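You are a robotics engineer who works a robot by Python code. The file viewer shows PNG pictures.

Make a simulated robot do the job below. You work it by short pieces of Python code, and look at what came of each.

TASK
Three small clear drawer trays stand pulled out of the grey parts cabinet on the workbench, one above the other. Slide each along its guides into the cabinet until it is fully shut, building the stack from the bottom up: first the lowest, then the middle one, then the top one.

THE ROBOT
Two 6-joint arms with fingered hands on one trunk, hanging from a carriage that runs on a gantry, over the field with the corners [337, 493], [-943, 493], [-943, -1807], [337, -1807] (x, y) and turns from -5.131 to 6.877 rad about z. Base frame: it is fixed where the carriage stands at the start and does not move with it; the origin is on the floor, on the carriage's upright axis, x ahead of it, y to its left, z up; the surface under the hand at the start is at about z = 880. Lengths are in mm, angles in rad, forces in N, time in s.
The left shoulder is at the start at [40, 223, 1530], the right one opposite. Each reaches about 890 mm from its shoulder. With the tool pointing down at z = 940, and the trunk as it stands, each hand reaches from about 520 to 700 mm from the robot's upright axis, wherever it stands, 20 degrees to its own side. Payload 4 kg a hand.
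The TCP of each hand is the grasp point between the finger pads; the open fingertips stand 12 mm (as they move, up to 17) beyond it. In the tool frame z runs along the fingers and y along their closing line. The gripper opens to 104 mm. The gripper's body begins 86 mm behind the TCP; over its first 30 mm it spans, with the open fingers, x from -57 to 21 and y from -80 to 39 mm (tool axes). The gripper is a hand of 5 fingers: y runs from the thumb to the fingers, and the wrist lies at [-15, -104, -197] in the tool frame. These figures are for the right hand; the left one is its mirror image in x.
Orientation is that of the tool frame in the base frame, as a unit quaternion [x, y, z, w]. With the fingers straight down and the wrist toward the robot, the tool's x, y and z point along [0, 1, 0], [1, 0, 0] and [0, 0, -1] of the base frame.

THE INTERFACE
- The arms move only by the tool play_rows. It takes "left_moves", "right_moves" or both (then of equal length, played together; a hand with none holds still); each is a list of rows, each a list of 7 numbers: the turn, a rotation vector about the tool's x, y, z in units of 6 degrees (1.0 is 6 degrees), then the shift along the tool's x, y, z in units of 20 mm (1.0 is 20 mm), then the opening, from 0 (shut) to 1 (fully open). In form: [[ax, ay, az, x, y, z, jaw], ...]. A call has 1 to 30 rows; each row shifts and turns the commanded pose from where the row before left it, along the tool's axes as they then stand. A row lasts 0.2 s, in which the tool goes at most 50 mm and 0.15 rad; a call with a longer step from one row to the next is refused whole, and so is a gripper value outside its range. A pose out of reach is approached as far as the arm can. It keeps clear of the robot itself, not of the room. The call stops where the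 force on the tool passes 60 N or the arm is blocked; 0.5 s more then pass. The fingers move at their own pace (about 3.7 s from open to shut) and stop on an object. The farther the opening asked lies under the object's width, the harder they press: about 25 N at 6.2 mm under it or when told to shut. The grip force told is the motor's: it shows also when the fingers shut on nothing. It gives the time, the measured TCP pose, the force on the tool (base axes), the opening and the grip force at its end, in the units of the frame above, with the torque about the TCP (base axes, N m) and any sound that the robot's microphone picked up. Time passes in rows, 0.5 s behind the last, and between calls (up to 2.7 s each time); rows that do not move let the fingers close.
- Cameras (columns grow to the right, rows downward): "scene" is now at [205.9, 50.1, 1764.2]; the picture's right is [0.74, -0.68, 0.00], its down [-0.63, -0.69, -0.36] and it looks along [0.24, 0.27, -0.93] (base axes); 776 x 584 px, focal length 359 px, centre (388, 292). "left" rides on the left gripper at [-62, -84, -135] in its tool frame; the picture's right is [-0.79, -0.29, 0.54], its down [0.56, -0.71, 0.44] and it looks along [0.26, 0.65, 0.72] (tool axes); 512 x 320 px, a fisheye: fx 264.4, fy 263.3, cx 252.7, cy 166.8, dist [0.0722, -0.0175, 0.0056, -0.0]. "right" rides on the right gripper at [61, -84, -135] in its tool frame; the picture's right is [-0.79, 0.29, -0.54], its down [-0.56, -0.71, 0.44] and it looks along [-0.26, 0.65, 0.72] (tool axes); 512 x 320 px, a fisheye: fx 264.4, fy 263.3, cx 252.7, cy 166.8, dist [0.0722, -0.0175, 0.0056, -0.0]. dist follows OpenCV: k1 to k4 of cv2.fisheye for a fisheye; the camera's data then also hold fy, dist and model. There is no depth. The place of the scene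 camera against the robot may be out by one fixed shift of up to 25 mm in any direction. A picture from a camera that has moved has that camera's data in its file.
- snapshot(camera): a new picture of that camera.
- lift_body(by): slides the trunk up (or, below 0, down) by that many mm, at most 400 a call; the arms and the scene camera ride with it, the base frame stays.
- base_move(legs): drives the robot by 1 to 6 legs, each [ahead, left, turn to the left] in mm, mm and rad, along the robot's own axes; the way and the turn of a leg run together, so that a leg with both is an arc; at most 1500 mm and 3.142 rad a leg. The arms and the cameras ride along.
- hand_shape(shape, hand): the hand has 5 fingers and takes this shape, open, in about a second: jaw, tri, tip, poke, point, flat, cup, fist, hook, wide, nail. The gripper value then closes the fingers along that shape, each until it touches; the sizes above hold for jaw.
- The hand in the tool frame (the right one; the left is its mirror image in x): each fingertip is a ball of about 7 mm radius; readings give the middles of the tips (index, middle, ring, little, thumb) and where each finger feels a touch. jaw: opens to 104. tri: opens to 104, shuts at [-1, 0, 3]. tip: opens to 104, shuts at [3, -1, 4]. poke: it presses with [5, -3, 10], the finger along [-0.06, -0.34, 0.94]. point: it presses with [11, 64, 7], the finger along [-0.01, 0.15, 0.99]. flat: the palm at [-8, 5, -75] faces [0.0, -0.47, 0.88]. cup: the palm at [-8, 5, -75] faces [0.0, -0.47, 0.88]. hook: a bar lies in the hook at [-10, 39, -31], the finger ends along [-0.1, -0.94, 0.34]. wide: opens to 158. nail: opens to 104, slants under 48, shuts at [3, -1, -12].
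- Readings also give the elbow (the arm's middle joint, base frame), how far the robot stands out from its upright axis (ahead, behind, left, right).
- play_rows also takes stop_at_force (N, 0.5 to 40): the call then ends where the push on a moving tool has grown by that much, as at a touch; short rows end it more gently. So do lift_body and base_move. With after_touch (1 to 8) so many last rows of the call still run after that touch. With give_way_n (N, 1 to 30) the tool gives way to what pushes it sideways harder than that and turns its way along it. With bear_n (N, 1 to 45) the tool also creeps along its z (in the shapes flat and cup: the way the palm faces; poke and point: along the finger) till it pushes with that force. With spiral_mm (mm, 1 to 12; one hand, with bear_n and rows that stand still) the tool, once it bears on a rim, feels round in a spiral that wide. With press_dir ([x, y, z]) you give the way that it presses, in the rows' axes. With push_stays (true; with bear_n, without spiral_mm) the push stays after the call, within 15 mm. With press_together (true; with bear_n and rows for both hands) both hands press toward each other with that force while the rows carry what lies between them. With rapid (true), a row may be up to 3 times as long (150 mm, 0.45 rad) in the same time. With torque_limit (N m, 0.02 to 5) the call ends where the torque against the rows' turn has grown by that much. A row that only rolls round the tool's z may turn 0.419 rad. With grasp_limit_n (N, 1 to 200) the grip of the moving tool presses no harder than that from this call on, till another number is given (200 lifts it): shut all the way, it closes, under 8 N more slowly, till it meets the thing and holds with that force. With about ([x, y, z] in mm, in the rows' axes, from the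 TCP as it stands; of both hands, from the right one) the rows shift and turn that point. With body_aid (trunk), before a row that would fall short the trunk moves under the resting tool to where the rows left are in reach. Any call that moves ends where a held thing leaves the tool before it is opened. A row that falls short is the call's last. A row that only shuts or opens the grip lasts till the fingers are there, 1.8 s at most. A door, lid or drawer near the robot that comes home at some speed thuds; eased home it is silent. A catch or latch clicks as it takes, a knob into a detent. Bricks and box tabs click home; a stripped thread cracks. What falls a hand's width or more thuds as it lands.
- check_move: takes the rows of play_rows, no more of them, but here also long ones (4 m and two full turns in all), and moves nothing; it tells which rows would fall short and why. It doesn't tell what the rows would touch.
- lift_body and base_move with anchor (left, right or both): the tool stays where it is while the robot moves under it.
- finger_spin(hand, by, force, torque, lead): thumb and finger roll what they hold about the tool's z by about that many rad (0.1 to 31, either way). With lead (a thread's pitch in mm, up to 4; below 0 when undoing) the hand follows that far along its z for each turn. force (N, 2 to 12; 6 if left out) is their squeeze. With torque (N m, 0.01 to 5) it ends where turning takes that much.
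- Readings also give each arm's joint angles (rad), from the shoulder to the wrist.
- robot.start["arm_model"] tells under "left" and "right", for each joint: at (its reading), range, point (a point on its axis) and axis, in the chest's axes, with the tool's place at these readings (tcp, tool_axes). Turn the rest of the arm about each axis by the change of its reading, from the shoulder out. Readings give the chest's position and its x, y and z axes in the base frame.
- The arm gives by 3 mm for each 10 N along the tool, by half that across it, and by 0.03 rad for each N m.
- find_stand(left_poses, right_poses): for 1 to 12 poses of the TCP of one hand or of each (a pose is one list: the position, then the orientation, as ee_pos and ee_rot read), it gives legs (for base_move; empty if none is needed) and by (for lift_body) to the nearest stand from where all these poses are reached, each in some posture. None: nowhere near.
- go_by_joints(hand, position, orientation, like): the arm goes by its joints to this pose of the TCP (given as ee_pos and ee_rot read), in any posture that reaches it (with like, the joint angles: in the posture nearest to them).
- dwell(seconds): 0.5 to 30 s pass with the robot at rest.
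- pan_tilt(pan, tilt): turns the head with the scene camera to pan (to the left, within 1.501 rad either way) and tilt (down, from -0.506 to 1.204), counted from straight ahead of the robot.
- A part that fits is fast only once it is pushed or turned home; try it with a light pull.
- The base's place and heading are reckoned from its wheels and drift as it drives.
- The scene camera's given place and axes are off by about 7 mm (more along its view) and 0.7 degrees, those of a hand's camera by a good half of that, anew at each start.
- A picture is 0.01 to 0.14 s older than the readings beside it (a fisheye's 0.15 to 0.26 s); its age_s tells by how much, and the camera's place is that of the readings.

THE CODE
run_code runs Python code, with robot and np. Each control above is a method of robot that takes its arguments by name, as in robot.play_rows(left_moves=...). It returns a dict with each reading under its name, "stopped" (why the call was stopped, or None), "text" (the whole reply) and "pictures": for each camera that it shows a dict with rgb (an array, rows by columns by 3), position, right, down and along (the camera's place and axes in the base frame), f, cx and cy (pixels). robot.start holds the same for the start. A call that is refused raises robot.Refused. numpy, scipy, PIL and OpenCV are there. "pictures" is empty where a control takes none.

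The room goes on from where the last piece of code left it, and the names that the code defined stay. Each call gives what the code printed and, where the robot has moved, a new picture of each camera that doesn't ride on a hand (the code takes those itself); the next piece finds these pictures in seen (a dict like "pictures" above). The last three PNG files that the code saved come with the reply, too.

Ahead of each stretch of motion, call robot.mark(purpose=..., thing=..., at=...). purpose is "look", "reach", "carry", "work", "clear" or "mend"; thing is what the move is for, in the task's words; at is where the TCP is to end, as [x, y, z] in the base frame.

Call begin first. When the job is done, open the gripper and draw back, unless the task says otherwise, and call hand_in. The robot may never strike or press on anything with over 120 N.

Request:
begin()

```text
The code runs in /workdir/runs/start0.
time_s: 0.0
left_ee_pos: [289.6, 344.7, 980.6]
left_ee_rot: [0.707, 0.707, 0.0, 0.0]
left_contact_force: [0.5, 0.7, -0.3]
left_moment: [0.0, -0.02, 0.01]
left_width: 103.7
left_finger_force: 0.1
left_shape: jaw
left_fingertips: [[-11.5, 57.7, 2.8], [9.7, 58.7, 4.1], [31.5, 58.4, 0.7], [54.3, 54.8, -17.6], [-0.3, -59.3, 2.0]]
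left_joint angles: [-0.62, 0.337, 0.0, 2.053, 0.141, -0.775, 0.222]
left_elbow: [-123.0, 336.2, 1244.6]
right_ee_pos: [615.2, 92.2, 980.1]
right_ee_rot: [0.707, 0.707, 0.0, 0.0]
right_contact_force: [-0.2, 0.4, -0.4]
right_moment: [0.01, -0.01, 0.0]
right_width: 103.7
right_finger_force: 0.0
right_shape: jaw
right_fingertips: [[11.0, 58.0, 3.6], [-10.1, 59.2, 4.1], [-30.7, 59.6, 0.0], [-54.6, 55.5, -18.0], [0.2, -58.7, 1.4]]
right_joint angles: [0.951, -0.405, 0.0, 0.099, 2.37, 0.569, -2.328]
right_elbow: [315.9, -86.7, 1368.3]
trunk travel left (down, up): [-783.0, 17.0]
robot x, y, heading: [-2.5, -0.9, -0.004]
stands out: [692.0, 193.0, 407.0, 296.0]
chest position: [0.2, 0.3, 1529.3]
chest axes: [[1.0, 0.0, 0.0], [0.0, 1.0, 0.0], [0.0, 0.0, 1.0]]
head pan, tilt: [0.829, 1.201]
at 0 s; pictures: scene
```

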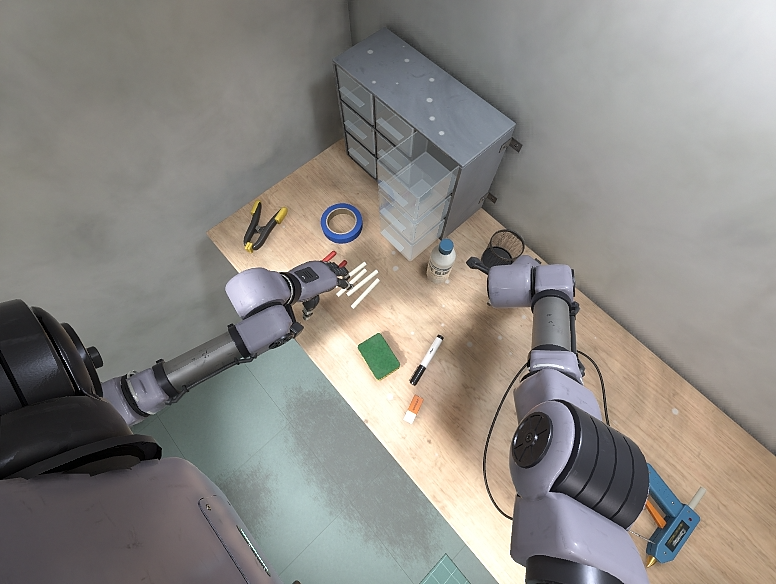

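```python
from PIL import Image
import cv2
print(robot.start.keys())
print(robot.start['text'])
print(robot.start['arm_model'])
pics={}
for c in ['scene','left','right']:
    r=robot.snapshot(camera=c)
    p=r['pictures'][c]
    pics[c]=p
    print(c,{k:v for k,v in p.items() if k!='rgb'})
im=Image.fromarray(pics['scene']['rgb'])
im.crop((310,10,550,300)).resize((960,1160),Image.LANCZOS).save('s.png')
Image.fromarray(pics['left']['rgb']).resize((1024,640),Image.LANCZOS).save('l.png')
Image.fromarray(pics['right']['rgb']).resize((1024,640),Image.LANCZOS).save('r.png')
```

```text
dict_keys(['stopped', 'text', 'time_s', 'left_ee_pos', 'left_ee_rot', 'left_contact_force', 'left_moment', 'left_width', 'left_finger_force', 'left_shape', 'left_fingertips', 'left_joint angles', 'left_elbow', 'right_ee_pos', 'right_ee_rot', 'right_contact_force', 'right_moment', 'right_width', 'right_finger_force', 'right_shape', 'right_fingertips', 'right_joint angles', 'right_elbow', 'trunk travel left (down, up)', 'robot x, y, heading', 'stands out', 'chest position', 'chest axes', 'head pan, tilt', 'pictures', 'arm_model'])
time_s: 0.0
left_ee_pos: [289.6, 344.7, 980.6]
left_ee_rot: [0.707, 0.707, 0.0, 0.0]
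left_contact_force: [0.5, 0.7, -0.3]
left_moment: [0.0, -0.02, 0.01]
left_width: 103.7
left_finger_force: 0.1
left_shape: jaw
left_fingertips: [[-11.5, 57.7, 2.8], [9.7, 58.7, 4.1], [31.5, 58.4, 0.7], [54.3, 54.8, -17.6], [-0.3, -59.3, 2.0]]
left_joint angles: [-0.62, 0.337, 0.0, 2.053, 0.141, -0.775, 0.222]
left_elbow: [-123.0, 336.2, 1244.6]
right_ee_pos: [615.2, 92.2, 980.1]
right_ee_rot: [0.707, 0.707, 0.0, 0.0]
right_contact_force: [-0.2, 0.4, -0.4]
right_moment: [0.01, -0.01, 0.0]
right_width: 103.7
right_finger_force: 0.0
right_shape: jaw
right_fingertips: [[11.0, 58.0, 3.6], [-10.1, 59.2, 4.1], [-30.7, 59.6, 0.0], [-54.6, 55.5, -18.0], [0.2, -58.7, 1.4]]
right_joint angles: [0.951, -0.405, 0.0, 0.099, 2.37, 0.569, -2.328]
right_elbow: [315.9, -86.7, 1368.3]
trunk travel left (down, up): [-783.0, 17.0]
robot x, y, heading: [-2.5, -0.9, -0.004]
stands out: [692.0, 193.0, 407.0, 296.0]
chest position: [0.2, 0.3, 1529.3]
chest axes: [[1.0, 0.0, 0.0], [0.0, 1.0, 0.0], [0.0, 0.0, 1.0]]
head pan, tilt: [0.829, 1.201]
{'left': {'at': [-0.61994, 0.33685, 0.0, 2.05198, 0.1419, -0.7751, 0.22096], 'range': [[-1.15192, 2.96706], [-0.40143, 2.56563], [0.0, 0.0], [0.03491, 2.51327], [-2.86234, 2.86234], [-2.00713, 2.00713], [-3.00197, 3.00197]], 'point': [[40.0, 152.3, 0.0], [40.0, 223.0, 0.0], [-16.6, 257.1, -79.3], [-124.0, 336.8, -281.9], [-31.0, 330.5, -326.4], [184.8, 359.4, -351.6], [217.9, 359.4, -395.6]], 'axis': [[0.0, -1.0, 0.0], [0.8139, 0.0, -0.581], [0.0, 0.0, 0.0], [-0.1921, -0.9438, -0.2691], [-0.9753, 0.153, 0.1594], [-0.1747, -0.9757, -0.1321], [-0.602, -0.0003, 0.7985]], 'slides': [False, False, False, False, False, False, False], 'tcp': [289.3, 344.5, -548.9], 'tool_axes': [[-0.0003, 1.0, 0.0001], [1.0, 0.0003, 0.0002], [0.0002, 0.0001, -1.0]]}, 'right': {'at':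 [0.95103, -0.40439, 0.0, 0.09966, 2.37086, 0.5688, -2.32792], 'range': [[-1.15192, 2.96706], [-0.40143, 2.56563], [0.0, 0.0], [0.03491, 2.51327], [-2.86234, 2.86234], [-2.00713, 2.00713], [-3.00197, 3.00197]], 'point': [[40.0, -152.4, 0.0], [40.0, -223.0, 0.0], [117.3, -182.4, -55.1], [315.1, -87.6, -159.1], [379.2, -47.7, -229.7], [511.4, 77.5, -351.7], [544.5, 77.5, -395.6]], 'axis': [[0.0, -1.0, 0.0], [-0.5808, 0.0, -0.814], [0.0, 0.0, 0.0], [0.3202, -0.9194, -0.2285], [0.8025, 0.3915, -0.4503], [-0.5805, 0.6868, -0.4374], [0.6018, 0.0, -0.7986]], 'slides': [False, False, False, False, False, False, False], 'tcp': [615.9, 92.5, -548.9], 'tool_axes': [[0.0, 1.0, 0.0], [1.0, 0.0, 0.0], [0.0, 0.0, -1.0]]}}
scene {'position': array([ 205.9,   50.1, 1764.2]), 'right': array([ 0.7377, -0.6751,  0.    ]), 'down': array([-0.6292, -0.6876, -0.3624]), 'along': array([ 0.2446,  0.2673, -0.932 ]), 'f': 358.6, 'cx': 388.0, 'cy': 292.0, 'age_s': 0.025}
left {'position': array([ 204.2,  282.9, 1115.3]), 'right': array([-0.2878, -0.7887, -0.5432]), 'down': array([-0.7059,  0.5581, -0.4363]), 'along': array([ 0.6473,  0.2579, -0.7173]), 'f': 264.4, 'cx': 252.7, 'cy': 166.8, 'fy': 263.3, 'dist': array([ 0.0722, -0.0175,  0.0056, -0.    ]), 'model': 'fisheye', 'age_s': 0.201}
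right {'position': array([ 532.1,  153.3, 1117.1]), 'right': array([ 0.2882, -0.7881,  0.544 ]), 'down': array([-0.7049, -0.559 , -0.4366]), 'along': array([ 0.6482, -0.2576, -0.7166]), 'f': 264.4, 'cx': 252.7, 'cy': 166.8, 'fy': 263.3, 'dist': array([ 0.0722, -0.0175,  0.0056, -0.    ]), 'model': 'fisheye', 'age_s': 0.17}
at 0 s; pictures: s.png, l.png, r.png
```

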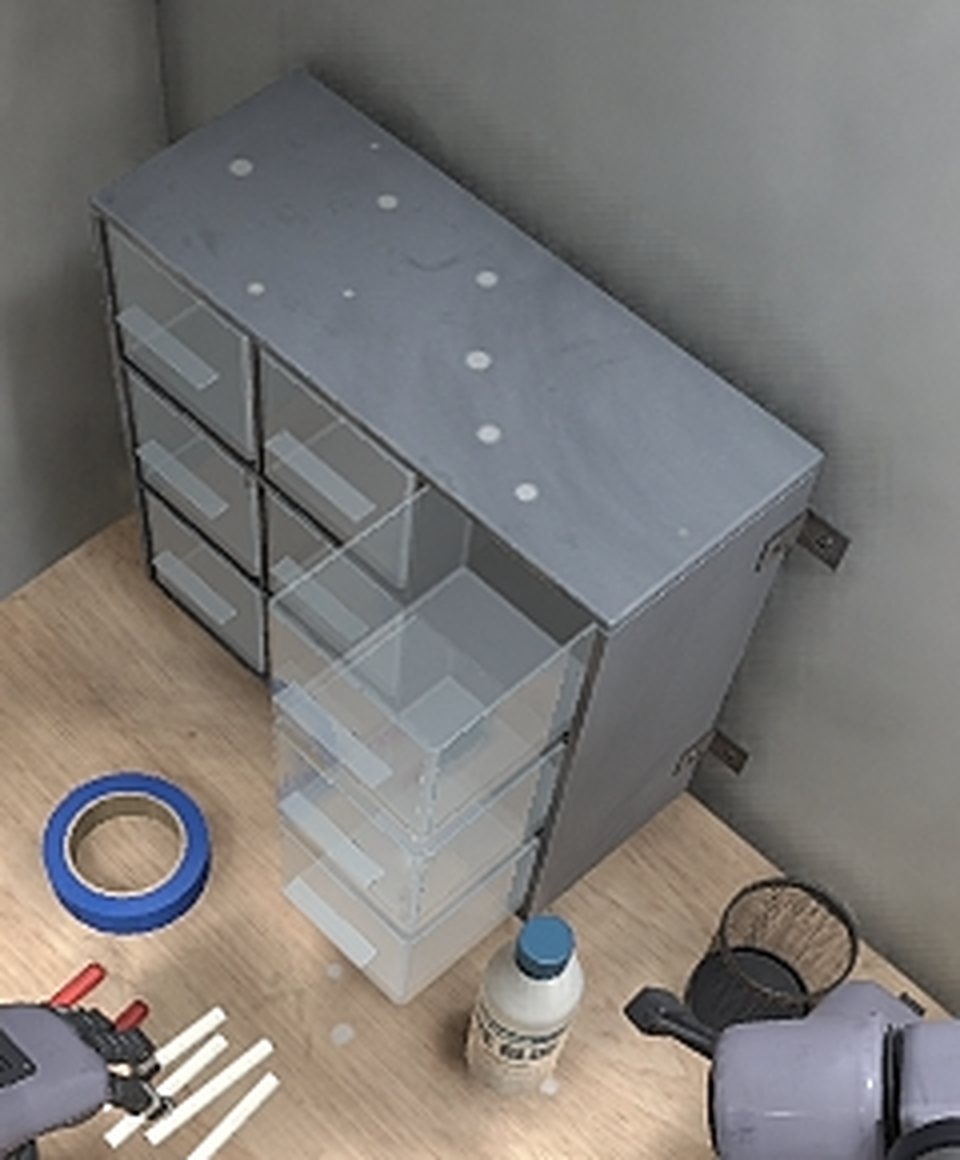

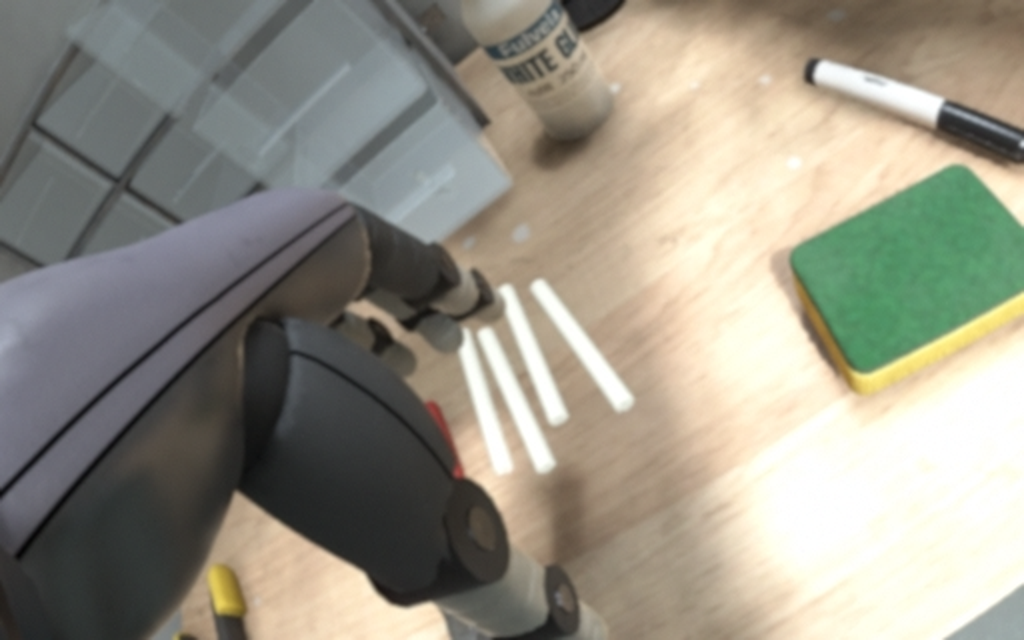

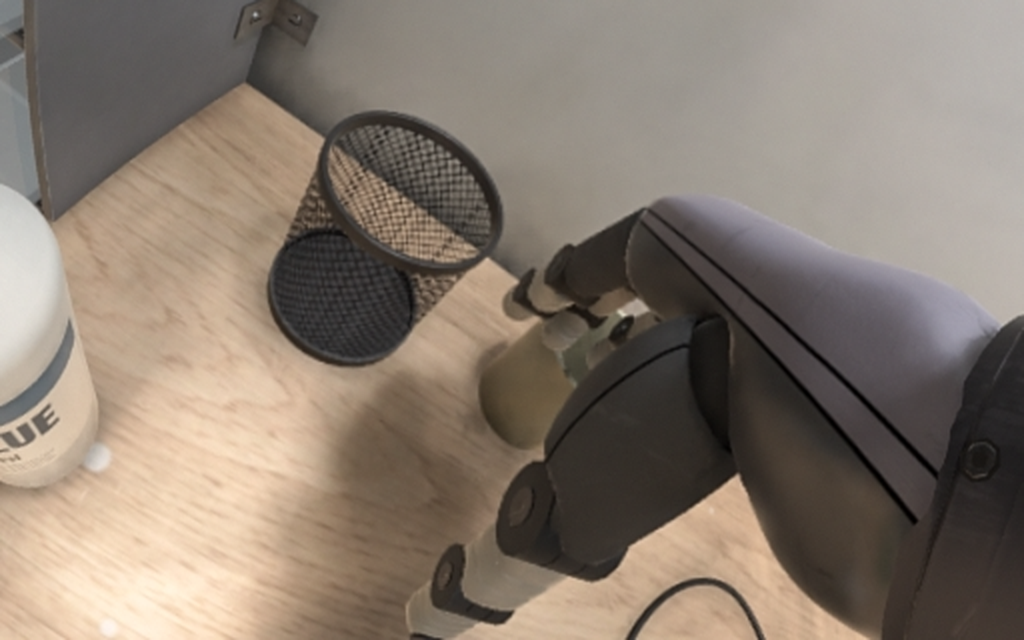

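```python
from scipy.spatial.transform import Rotation as Rot
np.set_printoptions(precision=1,suppress=True)
def ray(p,u,v):
    if p.get('model')=='fisheye':
        K=np.array([[p['f'],0,p['cx']],[0,p['fy'],p['cy']],[0,0,1.]])
        x,y=cv2.fisheye.undistortPoints(np.array([[[u,v]]],float),K,np.array(p['dist'],float))[0,0]
    else:
        x,y=(u-p['cx'])/p['f'],(v-p['cy'])/p['f']
    d=p['right']*x+p['down']*y+p['along']
    return np.array(p['position']),d/np.linalg.norm(d)
def hit(p,u,v,val,ax=2):
    o,d=ray(p,u,v); return o+d*(val-o[ax])/d[ax]
def proj(p,P):
    P=np.atleast_2d(np.array(P,float))-p['position']
    c=np.stack([P@p['right'],P@p['down'],P@p['along']],1)
    if p.get('model')=='fisheye':
        r=np.hypot(c[:,0],c[:,1]); th=np.arctan2(r,c[:,2]); k=p['dist']
        td=th*(1+k[0]*th**2+k[1]*th**4+k[2]*th**6+k[3]*th**8)
        return np.stack([p['cx']+p['f']*td*c[:,0]/r,p['cy']+p['fy']*td*c[:,1]/r],1)
    return np.stack([p['cx']+p['f']*c[:,0]/c[:,2],p['cy']+p['f']*c[:,1]/c[:,2]],1)
def tri(obs):
    A=np.zeros((3,3));b=np.zeros(3)
    for p,u,v in obs:
        o,d=ray(p,u,v);M=np.eye(3)-np.outer(d,d);A+=M;b+=M@o
    X=np.linalg.solve(A,b)
    return X,[np.linalg.norm(np.cross(X-ray(p,u,v)[0],ray(p,u,v)[1])) for p,u,v in obs]
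S=pics['scene'];L=pics['left'];Rr=pics['right']
def sc(u,v): return 310+(u+.5)/4-.5,10+(v+.5)/4-.5
for n,uv in dict(fr=(527,918),br=(688,790),fl=(152,578),tray=(403,1004),glue=(515,1070),tape=(130,868)).items():
    print(n,hit(S,*sc(*uv),880))
for z in [1150,1180,1200,1220]:
    print(z,[hit(S,*sc(*uv),z) for uv in [(93,203),(300,68),(823,457),(610,630)]])
print('fr',tri([(S,*sc(527,918)),(L,490/2,124/2),(Rr,53/2,220/2)]))
print('br',tri([(S,*sc(688,790)),(Rr,245/2,82/2)]))
print('trayc',tri([(S,*sc(403,1004)),(L,513/2,186/2)]))
print('spot',tri([(S,*sc(343,1034)),(L,521/2,233/2)]))
print('spot',tri([(S,*sc(335,971)),(L,468/2,243/2)]))
print('spot',tri([(S,*sc(549,1086)),(L,615/2,88/2),(Rr,97/2,457/2)]))
print('stick',tri([(S,*sc(274,1078)),(L,538/2,283/2)]))
im.crop((365,120,475,275)).resize((880,1240),Image.BICUBIC).save('s.png')
Image.fromarray(L['rgb']).crop((0,0,320,160)).resize((1280,640),Image.BICUBIC).save('l.png')
```

```text
fr [655.9 320.  880. ]
br [818.3 315.3 880. ]
fl [655.9 728.  880. ]
tray [545.4 330.3 880. ]
glue [566.9 243.9 880. ]
tape [476.4 539.2 880. ]
1150 [array([ 679. ,  767.5, 1150. ]), array([ 856.6,  774.1, 1150. ]), array([ 852. ,  332.1, 1150. ]), array([ 675.6,  330. , 1150. ])]
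1180 [array([ 655.9,  732.5, 1180. ]), array([ 824.8,  738.8, 1180. ]), array([ 820.4,  318.3, 1180. ]), array([ 652.6,  316.3, 1180. ])]
1200 [array([ 640.5,  709.1, 1200. ]), array([ 803.6,  715.2, 1200. ]), array([ 799.4,  309.1, 1200. ]), array([ 637.3,  307.2, 1200. ])]
1220 [array([ 625.1,  685.8, 1220. ]), array([ 782.5,  691.6, 1220. ]), array([ 778.3,  299.9, 1220. ]), array([ 622. ,  298.1, 1220. ])]
fr (array([648. , 312. , 874.8]), [np.float64(12.366994191914426), np.float64(6.137915599825199), np.float64(8.132864314925534)])
br (array([849.4, 330.8, 833. ]), [np.float64(2.009441083390694), np.float64(2.0094410833907217)])
trayc (array([544.6, 324.1, 876.7]), [np.float64(7.008638562817552), np.float64(7.0086385628174765)])
spot (array([501.3, 337.7, 869.6]), [np.float64(6.915532239692101), np.float64(6.915532239692026)])
spot (array([531.9, 378.6, 867.5]), [np.float64(6.010526254553934), np.float64(6.010526254554035)])
spot (array([566.4, 212.2, 881.1]), [np.float64(10.626516511766736), np.float64(6.748156193130902), np.float64(4.21914935688347)])
stick (array([442.5, 342.4, 876.9]), [np.float64(7.265009581862596), np.float64(7.265009581862673)])
at 0 s; pictures: s.png, l.png
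```

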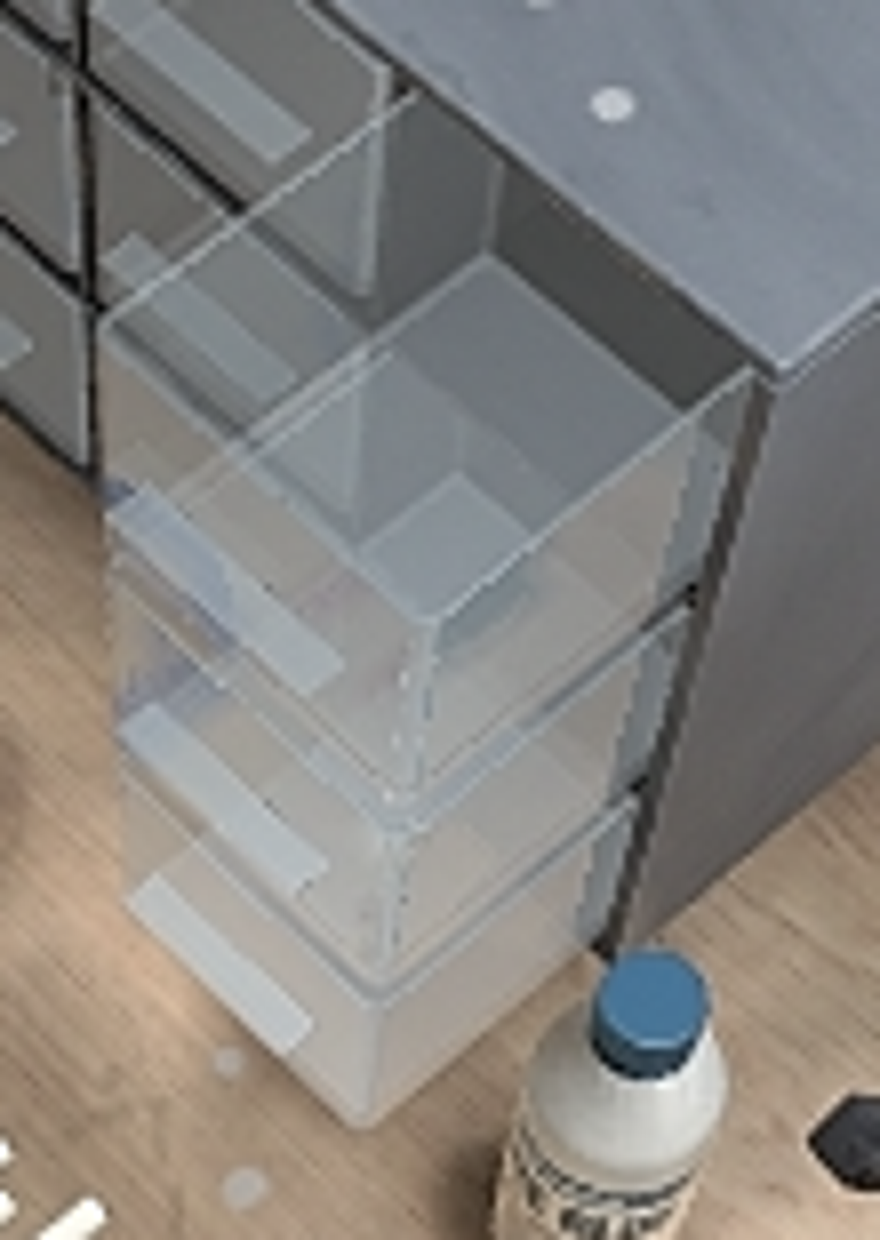

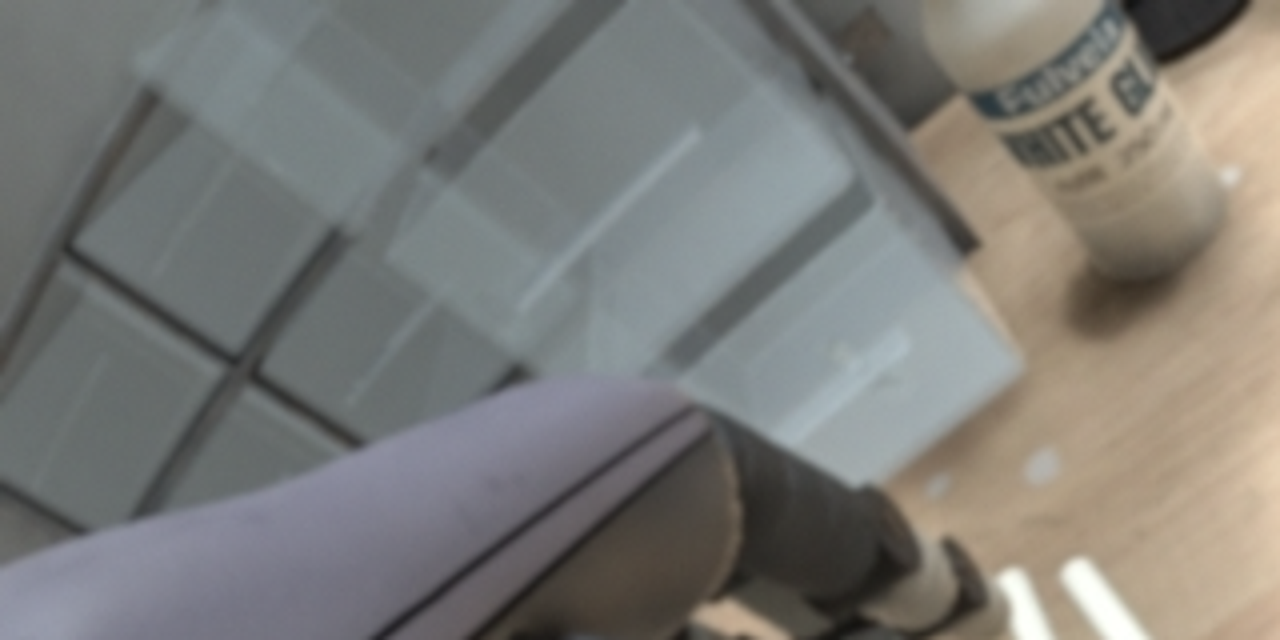

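```python
def s2(u,v): return 365+(u+.5)/8-.5,120+(v+.5)/8-.5
def l2(u,v): return (u+.5)/4-.5,(v+.5)/4-.5
print('L fr',hit(L,*l2(980,246),880),' R fr',hit(Rr,26,110,880),'R br',hit(Rr,122,41,880))
print('L tray corner',hit(L,*l2(1025,368),884), 'left', hit(L,*l2(868,488),884))
for n,s,l in [('h1 R',(290,1052),(905,345)),('h2 R',(300,893),(697,132)),('h2 L',(120,735),(522,308)),('t1 top R',(378,1000),(872,205)),('t1 bot R',(362,1132),(1025,368))]:
    print(n,tri([(S,*s2(*s)),(L,*l2(*l))]))
print('scene on y=326 plane')
for n,uv in dict(t1b=(362,1132),t1t=(378,1000),t2b=(378,985),t2t=(400,835),t3b=(400,815),t3t=(430,622),c1b=(607,955),c1t=(638,795),c2t=(692,603),c3t=(755,370)).items():
    print(n,hit(S,*s2(*uv),326,1))
print('left on x=545')
for n,uv in dict(t1bR=(1025,368),t1tR=(872,205),t2bR=(857,180),t1tL=(680,375),t2bL=(660,355),t2tL=(450,165),t3bL=(430,140)).items():
    print(n,hit(L,*l2(*uv),545,0))
for n,uv in dict(h1R=(905,345),h1L=(790,440),h2R=(697,132),h2L=(522,308)).items():
    print(n,hit(L,*l2(*uv),529,0))
for n,uv in dict(a=(100,325),b=(430,622),c=(755,370),d=(415,95)).items(): print(n,hit(S,*s2(*uv),1170))
for z,pts in [(930,[(127,903),(152,873),(315,1020),(290,1052)]),(1028,[(120,735),(155,703),(330,863),(300,893)]),(1126,[(108,515),(145,487),(345,663),(310,695)])]:
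    print([hit(S,*s2(*uv),z) for uv in pts])
print('table edge',hit(S,207,233,880),hit(S,497,583,880),hit(S,340,141,880))
print('glue cap',[hit(S,446.5,245.5,z) for z in (1000,1020,1040)])
```

```text
L fr [637.7 305.2 880. ]  R fr [636.9 304.4 880. ] R br [795.  302.9 880. ]
L tray corner [533.6 316.  884. ] left [534.9 393.1 884. ]
h1 R (array([526. , 346. , 930.3]), [np.float64(4.9412917493848125), np.float64(4.941291749384819)])
h2 R (array([ 524.3,  344.6, 1034.5]), [np.float64(4.7515616457664365), np.float64(4.751561645766428)])
h2 L (array([ 523.4,  422.3, 1032.9]), [np.float64(3.843718897354003), np.float64(3.843718897354112)])
t1 top R (array([542.3, 324.5, 972.2]), [np.float64(6.02195379791198), np.float64(6.021953797911795)])
t1 bot R (array([540.6, 322.8, 882.2]), [np.float64(6.703966436859629), np.float64(6.703966436859596)])
scene on y=326 plane
t1b [538.  326.  893.9]
t1t [537.6 326.  986. ]
t2b [536.7 326.  996.5]
t2t [ 538.   326.  1079.4]
t3b [ 536.9  326.  1090.7]
t3t [ 539.1  326.  1175.3]
c1b [660.7 326.  867.7]
c1t [653.2 326.  978.6]
c2t [ 654.9  326.  1076.8]
c3t [ 655.3  326.  1173.4]
left on x=545
t1bR [545.  317.1 876. ]
t1tR [545.  319.2 968.7]
t2bR [545.  317.3 979.2]
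t1tL [545.  410.3 967.8]
t2bL [545.  409.2 978.7]
t2tL [ 545.   404.7 1076.4]
t3bL [ 545.   402.6 1086.4]
h1R [529.  342.  926.8]
h1L [529.  396.7 926.6]
h2R [ 529.   340.9 1031.7]
h2L [ 529.   420.7 1030.5]
a [ 543.2  452.3 1170. ]
b [ 542.   328.5 1170. ]
c [ 657.9  327.6 1170. ]
d [ 657.4  452.8 1170. ]
[array([525.1, 428.8, 930. ]), array([539. , 431.7, 930. ]), array([541.1, 354.4, 930. ]), array([527. , 351.4, 930. ])]
[array([ 524.9,  428.9, 1028. ]), array([ 540.4,  430.2, 1028. ]), array([ 541. ,  353.8, 1028. ]), array([ 527.5,  352.4, 1028. ])]
[array([ 526.8,  432.7, 1126. ]), array([ 540.4,  432.8, 1126. ]), array([ 541.3,  355. , 1126. ]), array([ 527.6,  353.9, 1126. ])]
table edge [181.3 781.1 880. ] [ 175.8 -307.5  880. ] [671.9 784.3 880. ]
glue cap [array([ 591.5,  262.8, 1000. ]), array([ 581.4,  257.2, 1020. ]), array([ 571.3,  251.7, 1040. ])]
at 0 s; pictures: none, as the robot has not moved
```

```python
robot.mark(purpose="reach",thing="lowest drawer tray",at=[420,370,890])
r=robot.hand_shape(shape="flat",hand="left")
print(r['text'])
S1=robot.snapshot(camera='scene')['pictures']['scene']
L1=robot.snapshot(camera='left')['pictures']['left']
Image.fromarray(S1['rgb']).crop((210,220,390,360)).resize((1080,840),Image.BICUBIC).save('s.png')
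Image.fromarray(L1['rgb']).resize((1024,640),Image.BICUBIC).save('l.png')
```

```text
time_s: 0.9
left_ee_pos: [289.7, 344.6, 980.6]
left_ee_rot: [0.707, 0.707, 0.0, 0.0]
left_contact_force: [0.0, 0.3, 0.1]
left_moment: [0.02, -0.04, -0.01]
left_width: 96.0
left_finger_force: 0.1
left_shape: flat
left_fingertips: [[-15.5, 95.0, -22.7], [9.6, 104.4, -17.7], [35.1, 94.7, -21.4], [59.0, 72.1, -33.5], [-49.0, 51.2, -44.6]]
left_joint angles: [-0.62, 0.337, 0.0, 2.053, 0.141, -0.775, 0.222]
left_elbow: [-123.0, 336.2, 1244.6]
right_ee_pos: [615.2, 92.1, 980.1]
right_ee_rot: [0.707, 0.707, 0.0, 0.0]
right_contact_force: [0.4, 0.4, -0.3]
right_moment: [0.0, 0.02, 0.01]
right_width: 103.7
right_finger_force: 0.1
right_shape: jaw
right_fingertips: [[11.0, 58.0, 3.6], [-10.1, 59.2, 4.1], [-30.7, 59.6, 0.0], [-54.6, 55.5, -18.0], [0.2, -58.7, 1.4]]
right_joint angles: [0.951, -0.405, 0.0, 0.099, 2.37, 0.569, -2.328]
right_elbow: [315.9, -86.7, 1368.3]
trunk travel left (down, up): [-783.0, 17.0]
robot x, y, heading: [-2.5, -0.9, -0.004]
stands out: [692.0, 193.0, 411.0, 296.0]
chest position: [0.2, 0.3, 1529.3]
chest axes: [[1.0, 0.0, 0.0], [0.0, 1.0, 0.0], [0.0, 0.0, 1.0]]
head pan, tilt: [0.829, 1.201]
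at 1 s; pictures: scene, s.png, l.png
```

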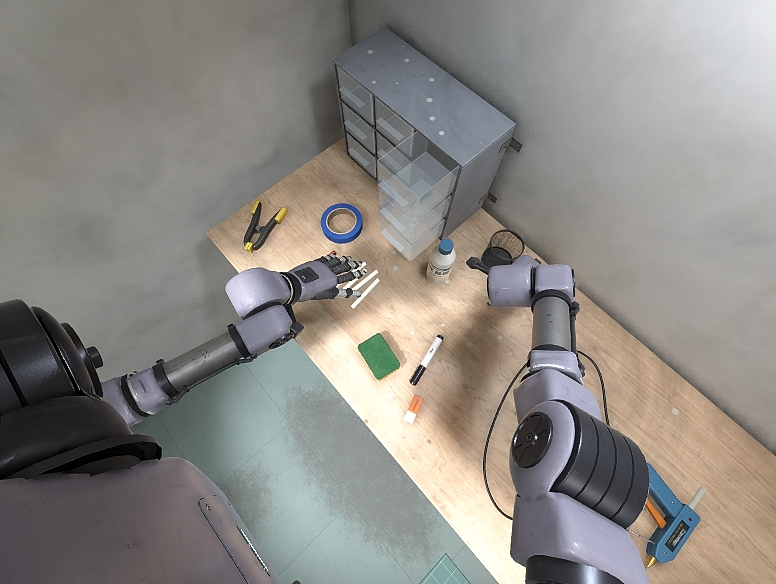

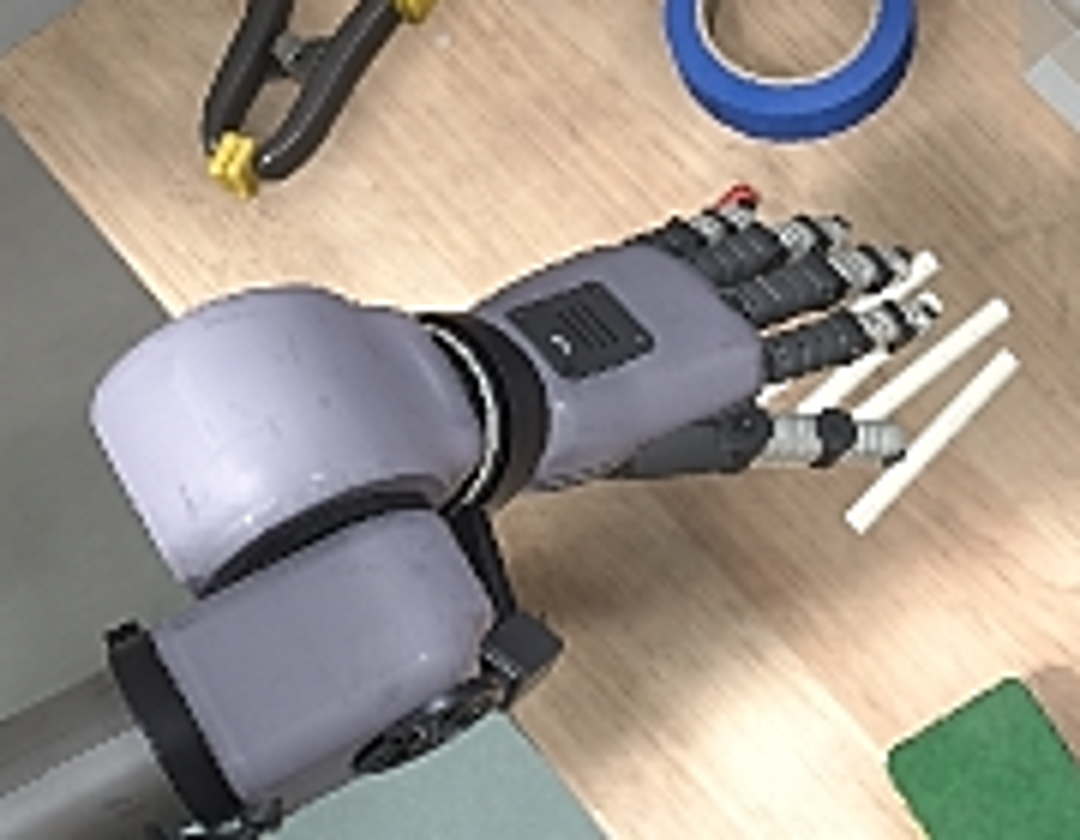

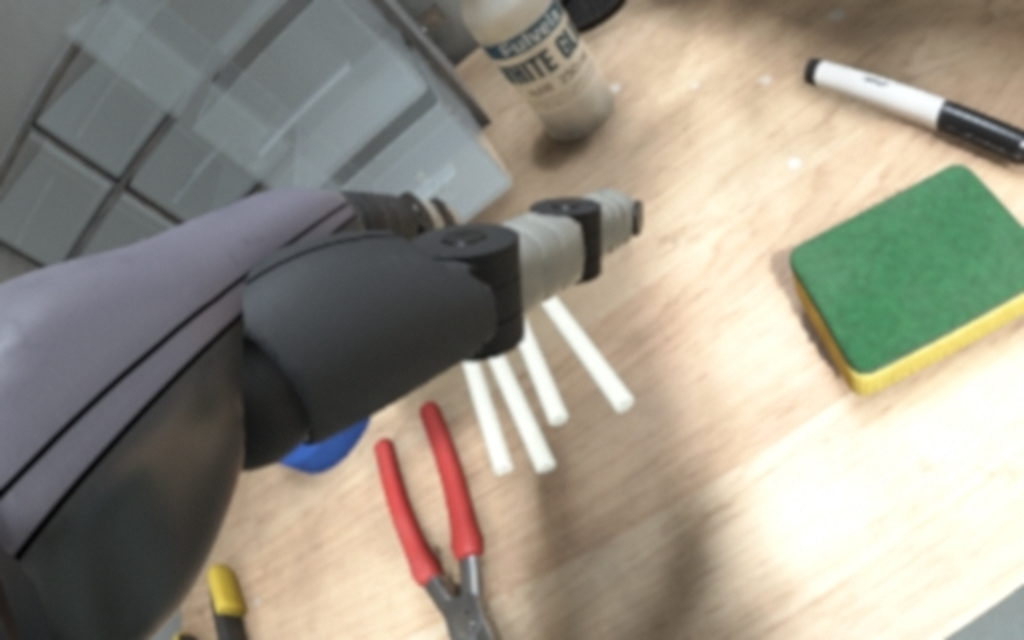

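```python
from scipy.optimize import least_squares
from scipy.spatial.transform import Slerp
last=r
AM=robot.start['arm_model']['left']
def fk(q):
    Rm=np.eye(3);t=np.zeros(3);pts=[]
    for i in range(7):
        ax=np.array(AM['axis'][i]);p=np.array(AM['point'][i])
        pts.append(Rm@p+t)
        Ri=Rot.from_rotvec(ax*(q[i]-AM['at'][i])).as_matrix()
        t=t+Rm@(p-Ri@p);Rm=Rm@Ri
    C=np.array(last['chest position'])
    return Rm@np.array(AM['tcp'])+t+C,Rm@np.array(AM['tool_axes']).T,np.array(pts)+C
def ik(P,Rm,q0):
    idx=[0,1,3,4,5,6]
    def f(x):
        q=np.zeros(7);q[idx]=x;p,R_,_=fk(q)
        return np.r_[p-P,200*Rot.from_matrix(R_@Rm.T).as_rotvec()]
    rg=np.array(AM['range'])[idx]
    s=least_squares(f,np.clip(np.array(q0)[idx],rg[:,0]+1e-4,rg[:,1]-1e-4),bounds=(rg[:,0],rg[:,1]))
    q=np.zeros(7);q[idx]=s.x;return q,np.linalg.norm(s.fun)
R0=np.array([[0,1,0],[1,0,0],[0,0,-1.]])
TIP=np.array([9.6,104.4,-17.7])
def ori(tilt,yaw=0):
    return Rot.from_euler('z',yaw,degrees=True).as_matrix()@Rot.from_euler('y',-(28.1-tilt),degrees=True).as_matrix()@R0
def pose(r): return np.array(r['left_ee_pos']),Rot.from_quat(r['left_ee_rot']).as_matrix()
def tips(r):
    p,R_=pose(r);return p+np.array(r['left_fingertips'])@R_.T
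def s3(u,v): return 210+(u+.5)/6-.5,220+(v+.5)/6-.5
T=tips(r);print(T);print((proj(S1,T)-[210,220]+.5)*6); print(proj(L1,T)*2)
X,e=tri([(S1,*s3(758,350)),(L1,350/2,200/2)]);p,R_=pose(r);x=R_.T@(X-p);print(X,e,x,x@[0,.88,.47],x@[0,-.47,.88])
np.set_printoptions(precision=2,suppress=True)
for tilt,yaw in [(8,0),(8,-8)]:
  q=np.array(r['left_joint angles']);print(tilt,yaw,ori(tilt,yaw)@[0,.88,.47])
  for tp in [(480,378,908),(520,378,908),(560,378,908),(600,378,908),(640,378,908),(490,378,1005),(560,378,1005),(640,378,1005),(490,378,1105),(560,378,1105),(640,378,1105)]:
    Rm=ori(tilt,yaw);P=np.array(tp)-Rm@TIP
    q,e=ik(P,Rm,q);print(tp,q,round(e,1),fk(q)[2][3],fk(q)[2][5])
```

```text
[[ 384.7  329.1 1003.3]
 [ 394.1  354.2  998.3]
 [ 384.4  379.7 1002. ]
 [ 361.8  403.6 1014.1]
 [ 340.9  295.6 1025.2]]
[[924.2 360.7]
 [901.  307.2]
 [838.9 274.7]
 [751.1 255.7]
 [890.2 473.4]]
[[437.4 203.5]
 [396.8 234.7]
 [351.4 278.9]
 [294.9 334.2]
 [504.3 169.5]]
[ 331.9  341.5 1057.8] [np.float64(9.95532545005849), np.float64(9.955325450058403)] [ -3.1  42.2 -77.2] 0.8373876856849335 -87.74740395944012
8 0 [ 0.99  0.   -0.14]
(480, 378, 908) [-0.27  0.24  0.    1.35  0.74 -0.11 -0.51] 0.0 [ -20.56  305.87 1199.45] [ 222.12  383.39 1004.88]
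(520, 378, 908) [-0.16  0.23  0.    1.27  0.75 -0.14 -0.53] 0.0 [  16.3   301.8  1193.77] [ 262.12  383.39 1004.88]
(560, 378, 908) [-0.04  0.22  0.    1.16  0.79 -0.16 -0.59] 0.0 [  56.27  298.48 1192.54] [ 302.12  383.39 1004.88]
(600, 378, 908) [ 0.09  0.21  0.    1.03  0.88 -0.17 -0.7 ] 0.0 [ 100.05  296.32 1197.03] [ 342.12  383.39 1004.87]
(640, 378, 908) [ 0.24  0.22  0.    0.85  1.07 -0.18 -0.92] 0.0 [ 149.91  297.05 1210.18] [ 382.11  383.39 1004.86]
(490, 378, 1005) [-0.4   0.29  0.    1.68  0.18 -0.28  0.11] 0.0 [ -58.85  321.95 1213.44] [ 232.14  383.36 1101.9 ]
(560, 378, 1005) [-0.19  0.26  0.    1.55  0.27 -0.36 -0.02] 0.0 [   7.2   311.19 1196.88] [ 302.13  383.36 1101.9 ]
(640, 378, 1005) [ 0.06  0.22  0.    1.32  0.35 -0.39 -0.14] 0.0 [  89.85  298.37 1195.81] [ 382.13  383.37 1101.9 ]
(490, 378, 1105) [-0.5   0.44  0.    2.01  0.07 -0.5   0.38] 0.0 [ -82.06  368.44 1240.68] [ 232.14  383.34 1201.91]
(560, 378, 1105) [-0.26  0.36  0.    1.88  0.19 -0.61  0.19] 0.0 [ -13.11  345.21 1210.53] [ 302.14  383.35 1201.9 ]
(640, 378, 1105) [-0.    0.29  0.    1.67  0.25 -0.67  0.05] 0.0 [  70.31  321.01 1199.36] [ 382.13  383.36 1201.9 ]
8 -8 [ 0.98 -0.14 -0.14]
(480, 378, 908) [-0.26  0.38  0.    1.35  1.39 -0.23 -1.1 ] 0.0 [ -11.55  351.08 1212.58] [ 225.37  419.23 1004.85]
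(520, 378, 908) [-0.14  0.35  0.    1.26  1.33 -0.27 -1.07] 0.0 [  25.05  342.57 1205.48] [ 265.37  419.23 1004.86]
(560, 378, 908) [-0.01  0.33  0.    1.14  1.33 -0.3  -1.1 ] 0.0 [  65.86  335.84 1203.74] [ 305.36  419.23 1004.85]
(600, 378, 908) [ 0.13  0.32  0.    0.98  1.39 -0.32 -1.2 ] 0.0 [ 112.07  330.88 1209.02] [ 345.36  419.23 1004.85]
(640, 378, 908) [ 0.31  0.31  0.    0.73  1.57 -0.36 -1.44] 0.0 [ 169.8   329.2  1227.14] [ 385.35  419.23 1004.84]
(490, 378, 1005) [-0.4   0.42  0.    1.7   0.64 -0.31 -0.27] 0.0 [ -53.53  362.44 1227.36] [ 235.39  419.21 1101.89]
(560, 378, 1005) [-0.18  0.37  0.    1.56  0.68 -0.4  -0.37] 0.0 [  11.91  347.38 1208.18] [ 305.38  419.22 1101.89]
(640, 378, 1005) [ 0.08  0.31  0.    1.32  0.74 -0.46 -0.5 ] 0.0 [  95.48  329.85 1205.41] [ 385.38  419.22 1101.88]
(490, 378, 1105) [-0.52  0.59  0.    1.99  0.32 -0.42  0.22] 0.0 [ -76.39  414.53 1266.33] [ 235.39  419.19 1201.9 ]
(560, 378, 1105) [-0.27  0.5   0.    1.87  0.47 -0.57  0.  ] 0.0 [ -11.03  387.05 1229.51] [ 305.39  419.2  1201.9 ]
(640, 378, 1105) [ 0.01  0.4   0.    1.66  0.54 -0.67 -0.17] 0.0 [  72.24  356.16 1212.07] [ 385.39  419.21 1201.9 ]
at 1 s; pictures: none, as the robot has not moved
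```

```python
def rows_from(poses,start,jaw=1.0):
    p,Rm=start;rows=[]
    for P,Rn in poses:
        rv=Rot.from_matrix(Rm.T@Rn).as_rotvec()
        rows.append([*map(float,np.degrees(rv)/6),*map(float,Rm.T@(P-p)/20),jaw]);p,Rm=P,Rn
    return rows
def tip(r):
    p,R_=pose(r);return p+R_@TIP
def bez(ctrl,s):
    c=[np.array(x,float) for x in ctrl]
    while len(c)>1: c=[a*(1-s)+b*s for a,b in zip(c[:-1],c[1:])]
    return c[0]
def path(ctrl,Rt,n):
    p,R_=pose(last);sl=Slerp([0,1],Rot.from_matrix([R_,Rt]));out=[]
    for i in range(1,n+1):
        s=i/n;s=s*s*(3-2*s)
        Rm=sl(s).as_matrix();out.append((bez([tip(last)]+list(ctrl),s)-Rm@TIP,Rm))
    return out
def rep(r):
    print('\n'.join(l for l in r['text'].split('\n') if not l.startswith('right_') or 'ee_pos' in l or 'contact' in l));print('tips',tips(r))
def look(box=(290,120,490,330),k=5):
    s=robot.snapshot(camera='scene')['pictures']['scene'];l=robot.snapshot(camera='left')['pictures']['left']
    Image.fromarray(s['rgb']).crop(box).resize(((box[2]-box[0])*k,(box[3]-box[1])*k),Image.BICUBIC).save('s.png')
    Image.fromarray(l['rgb']).resize((1280,800),Image.BICUBIC).save('l.png');return s,l
RP=ori(7,-2)
rows=rows_from(path([(455,372,975),(492,377,911)],RP,10),pose(last))
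c=robot.check_move(left_moves=rows);print(c['text'])
robot.mark(purpose="reach",thing="lowest drawer tray",at=[float(x) for x in np.array([492,377,911])-RP@TIP])
last=robot.play_rows(left_moves=rows);rep(last)
S2,L2=look()
```

```text
every row is in reach
left fingertips at the last pose, as now bent (base frame): [[480.0, 353.0, 913.0], [492.0, 377.0, 912.0], [483.0, 403.0, 911.0], [458.0, 428.0, 914.0], [430.0, 321.0, 918.0]]
time_s: 3.3
left_ee_pos: [400.4, 369.3, 858.6]
left_ee_rot: [0.706, 0.684, 0.127, 0.13]
left_contact_force: [0.1, 0.5, 0.2]
left_moment: [-0.02, 0.01, -0.01]
left_width: 0.2
left_finger_force: 0.0
left_shape: flat
left_fingertips: [[-15.1, 96.0, -23.5], [10.5, 106.2, -18.4], [35.6, 97.1, -24.1], [59.0, 72.1, -33.5], [-40.9, 57.8, -47.2]]
left_joint angles: [-0.244, 0.271, 0.0, 1.353, 0.937, -0.134, -0.693]
left_elbow: [-12.0, 315.2, 1200.1]
right_ee_pos: [615.2, 92.1, 980.1]
right_contact_force: [0.1, 0.2, 0.1]
left joints allow a turn about the tool's z of: [0.0, 0.0]
trunk travel left (down, up): [-783.0, 17.0]
robot x, y, heading: [-2.5, -0.9, -0.004]
stands out: [692.0, 94.0, 439.0, 296.0]
chest position: [0.3, 0.3, 1529.3]
chest axes: [[1.0, 0.0, 0.0001], [0.0, 1.0, -0.0001], [-0.0001, 0.0001, 1.0]]
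head pan, tilt: [0.829, 1.201]
tips [[481.14 351.57 914.85]
 [493.28 376.81 913.77]
 [483.54 402.22 915.88]
 [457.58 426.45 915.75]
 [436.2  327.16 923.28]]
at 3 s; pictures: scene, s.png, l.png
```

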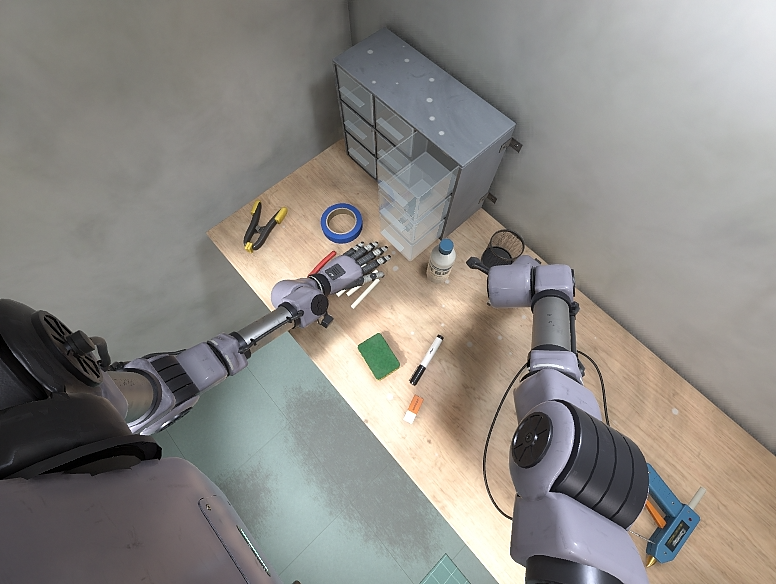

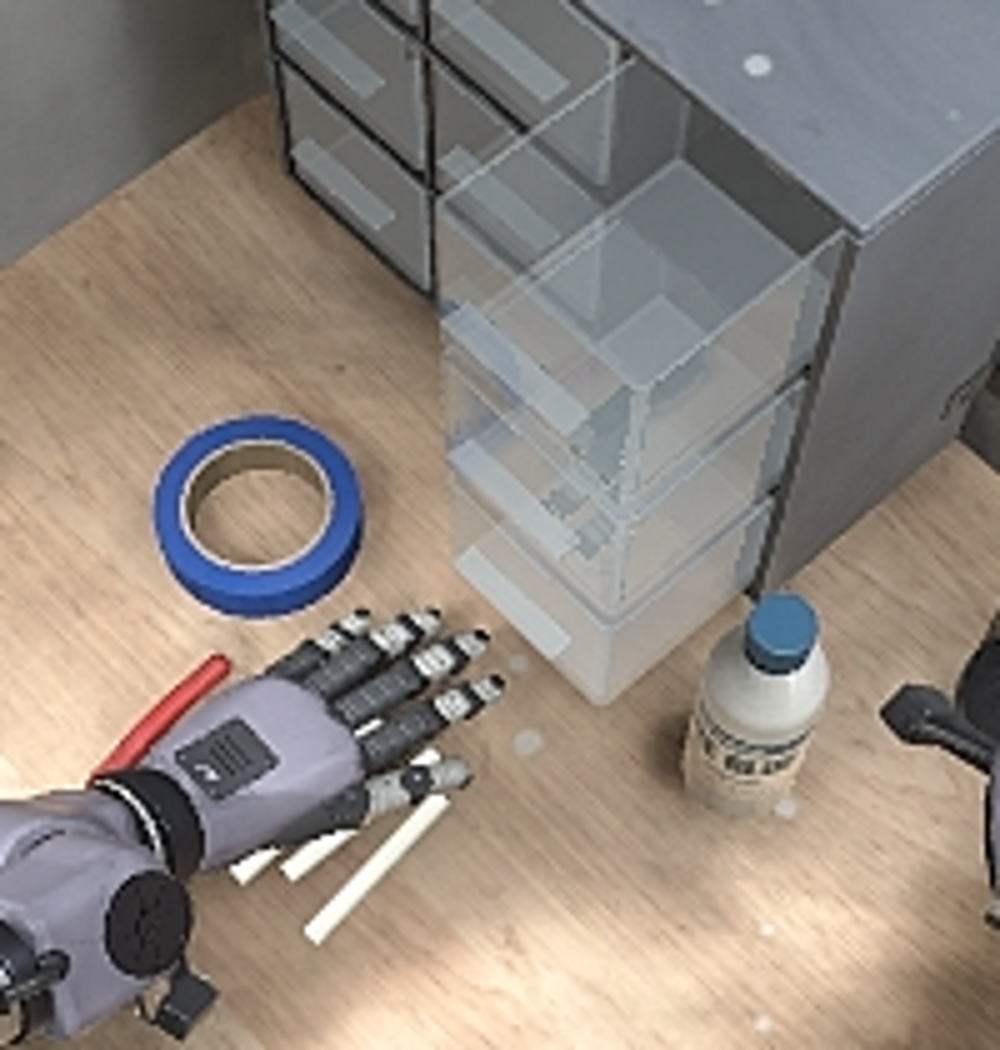

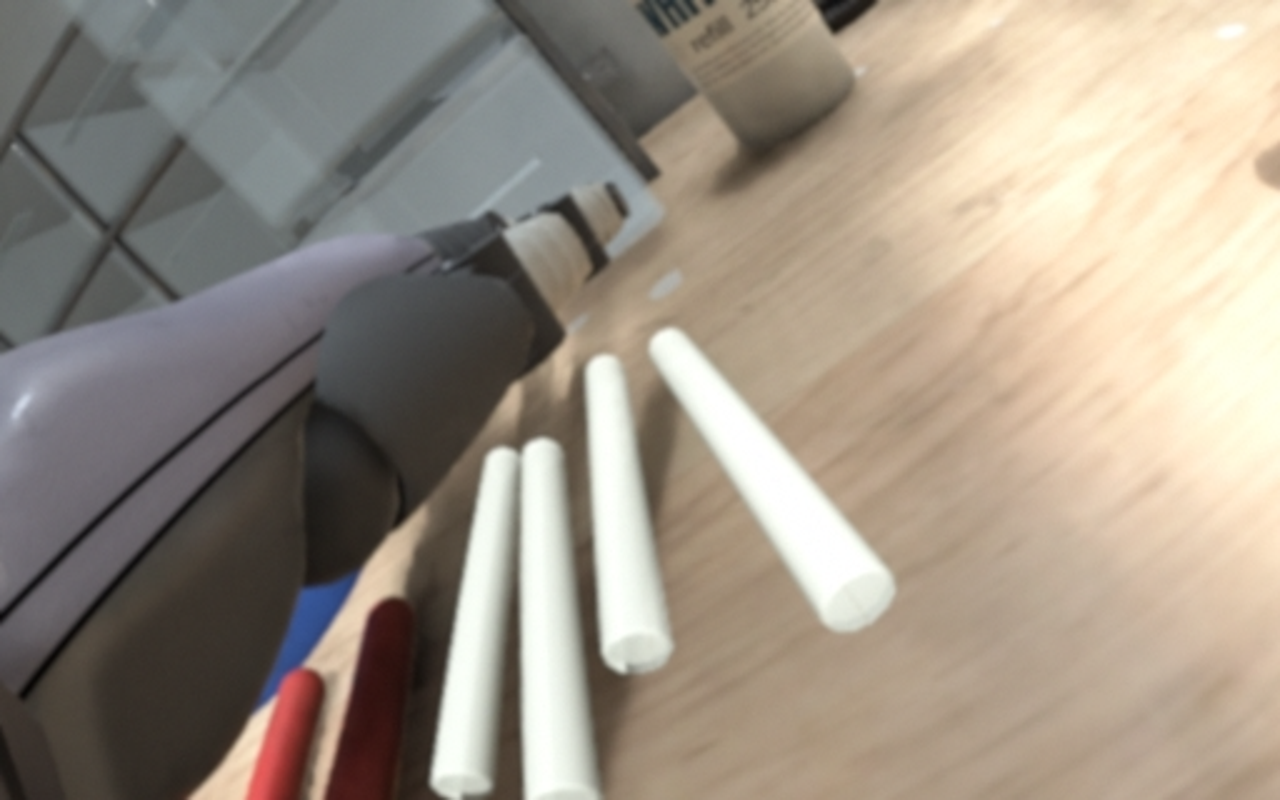

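```python
def l3(u,v): return (u+.5)/2.5-.5,(v+.5)/2.5-.5
def s4(u,v): return 290+(u+.5)/5-.5,120+(v+.5)/5-.5
for n,a,b in [('t1bR',(1025,368),(667,215)),('cab fr',(980,246),(661,175)),('h1R',(905,345),(539,161)),('t1tR',(872,205),(522,33)),('spot',(1042,467),(666,286)),('spot2',(1230,178),(860,71))]:
    print(n,tri([(L,*l2(*a)),(L2,*l3(*b))]))
T=tips(last)
print((proj(S2,T)-[290,120]+.5)*5);print((proj(L2,T)+.5)*2.5)
for t,uv in zip(T,[(495,685),(478,640),(428,620),(360,620),(460,772)]): print(hit(S2,*s4(*uv),t[2])-t)
print('knuckle',tri([(S2,*s4(352,745)),(L2,*l3(420,236))]))
print('cab front line L', [hit(L,*l2(*uv),638,0) for uv in [(980,246),(818,88),(242,365),(66,250)]])
print(tri([(L,*l2(242,365)),(L2,*l3(112,234))]),tri([(L,*l2(66,250)),(L2,*l3(15,135))]))
```

```text
t1bR (array([526.53, 314.25, 888.71]), [np.float64(1.0675639778488561), np.float64(1.0675639778488522)])
cab fr (array([636.97, 304.07, 880.12]), [np.float64(1.1364441503919545), np.float64(1.136444150391868)])
h1R (array([510.71, 337.46, 937.25]), [np.float64(1.189412187322256), np.float64(1.1894121873222727)])
t1tR (array([525.51, 314.67, 976.65]), [np.float64(2.5160439167014945), np.float64(2.516043916701482)])
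spot (array([486.19, 328.65, 879.49]), [np.float64(0.6460405386307732), np.float64(0.6460405386307774)])
spot2 (array([555.58, 208.18, 882.38]), [np.float64(1.3157627632247306), np.float64(1.3157627632248357)])
[[491.41 723.82]
 [476.19 678.96]
 [430.41 656.64]
 [363.62 656.17]
 [458.69 802.36]]
[[545.54 255.94]
 [493.6  294.67]
 [433.61 345.29]
 [370.06 422.34]
 [594.31 217.19]]
[16.7  15.01  0.  ]
[16.35 16.1   0.  ]
[13.71 16.86 -0.  ]
[12.83 17.28  0.  ]
[11.83 11.67  0.  ]
knuckle (array([411.94, 365.86, 951.98]), [np.float64(10.077298410695635), np.float64(10.077298410695525)])
cab front line L [array([638.  , 305.23, 879.85]), array([638.  , 313.05, 984.08]), array([ 638.  ,  569.24, 1081.17]), array([ 638.  ,  571.34, 1173.47])]
(array([ 643.93,  573.26, 1080.69]), [np.float64(0.08904842190404648), np.float64(0.08904842190399238)]) (array([ 637.45,  571.34, 1173.39]), [np.float64(0.30261365125929657), np.float64(0.30261365125914835)])
at 3 s; pictures: none, as the robot has not moved
```

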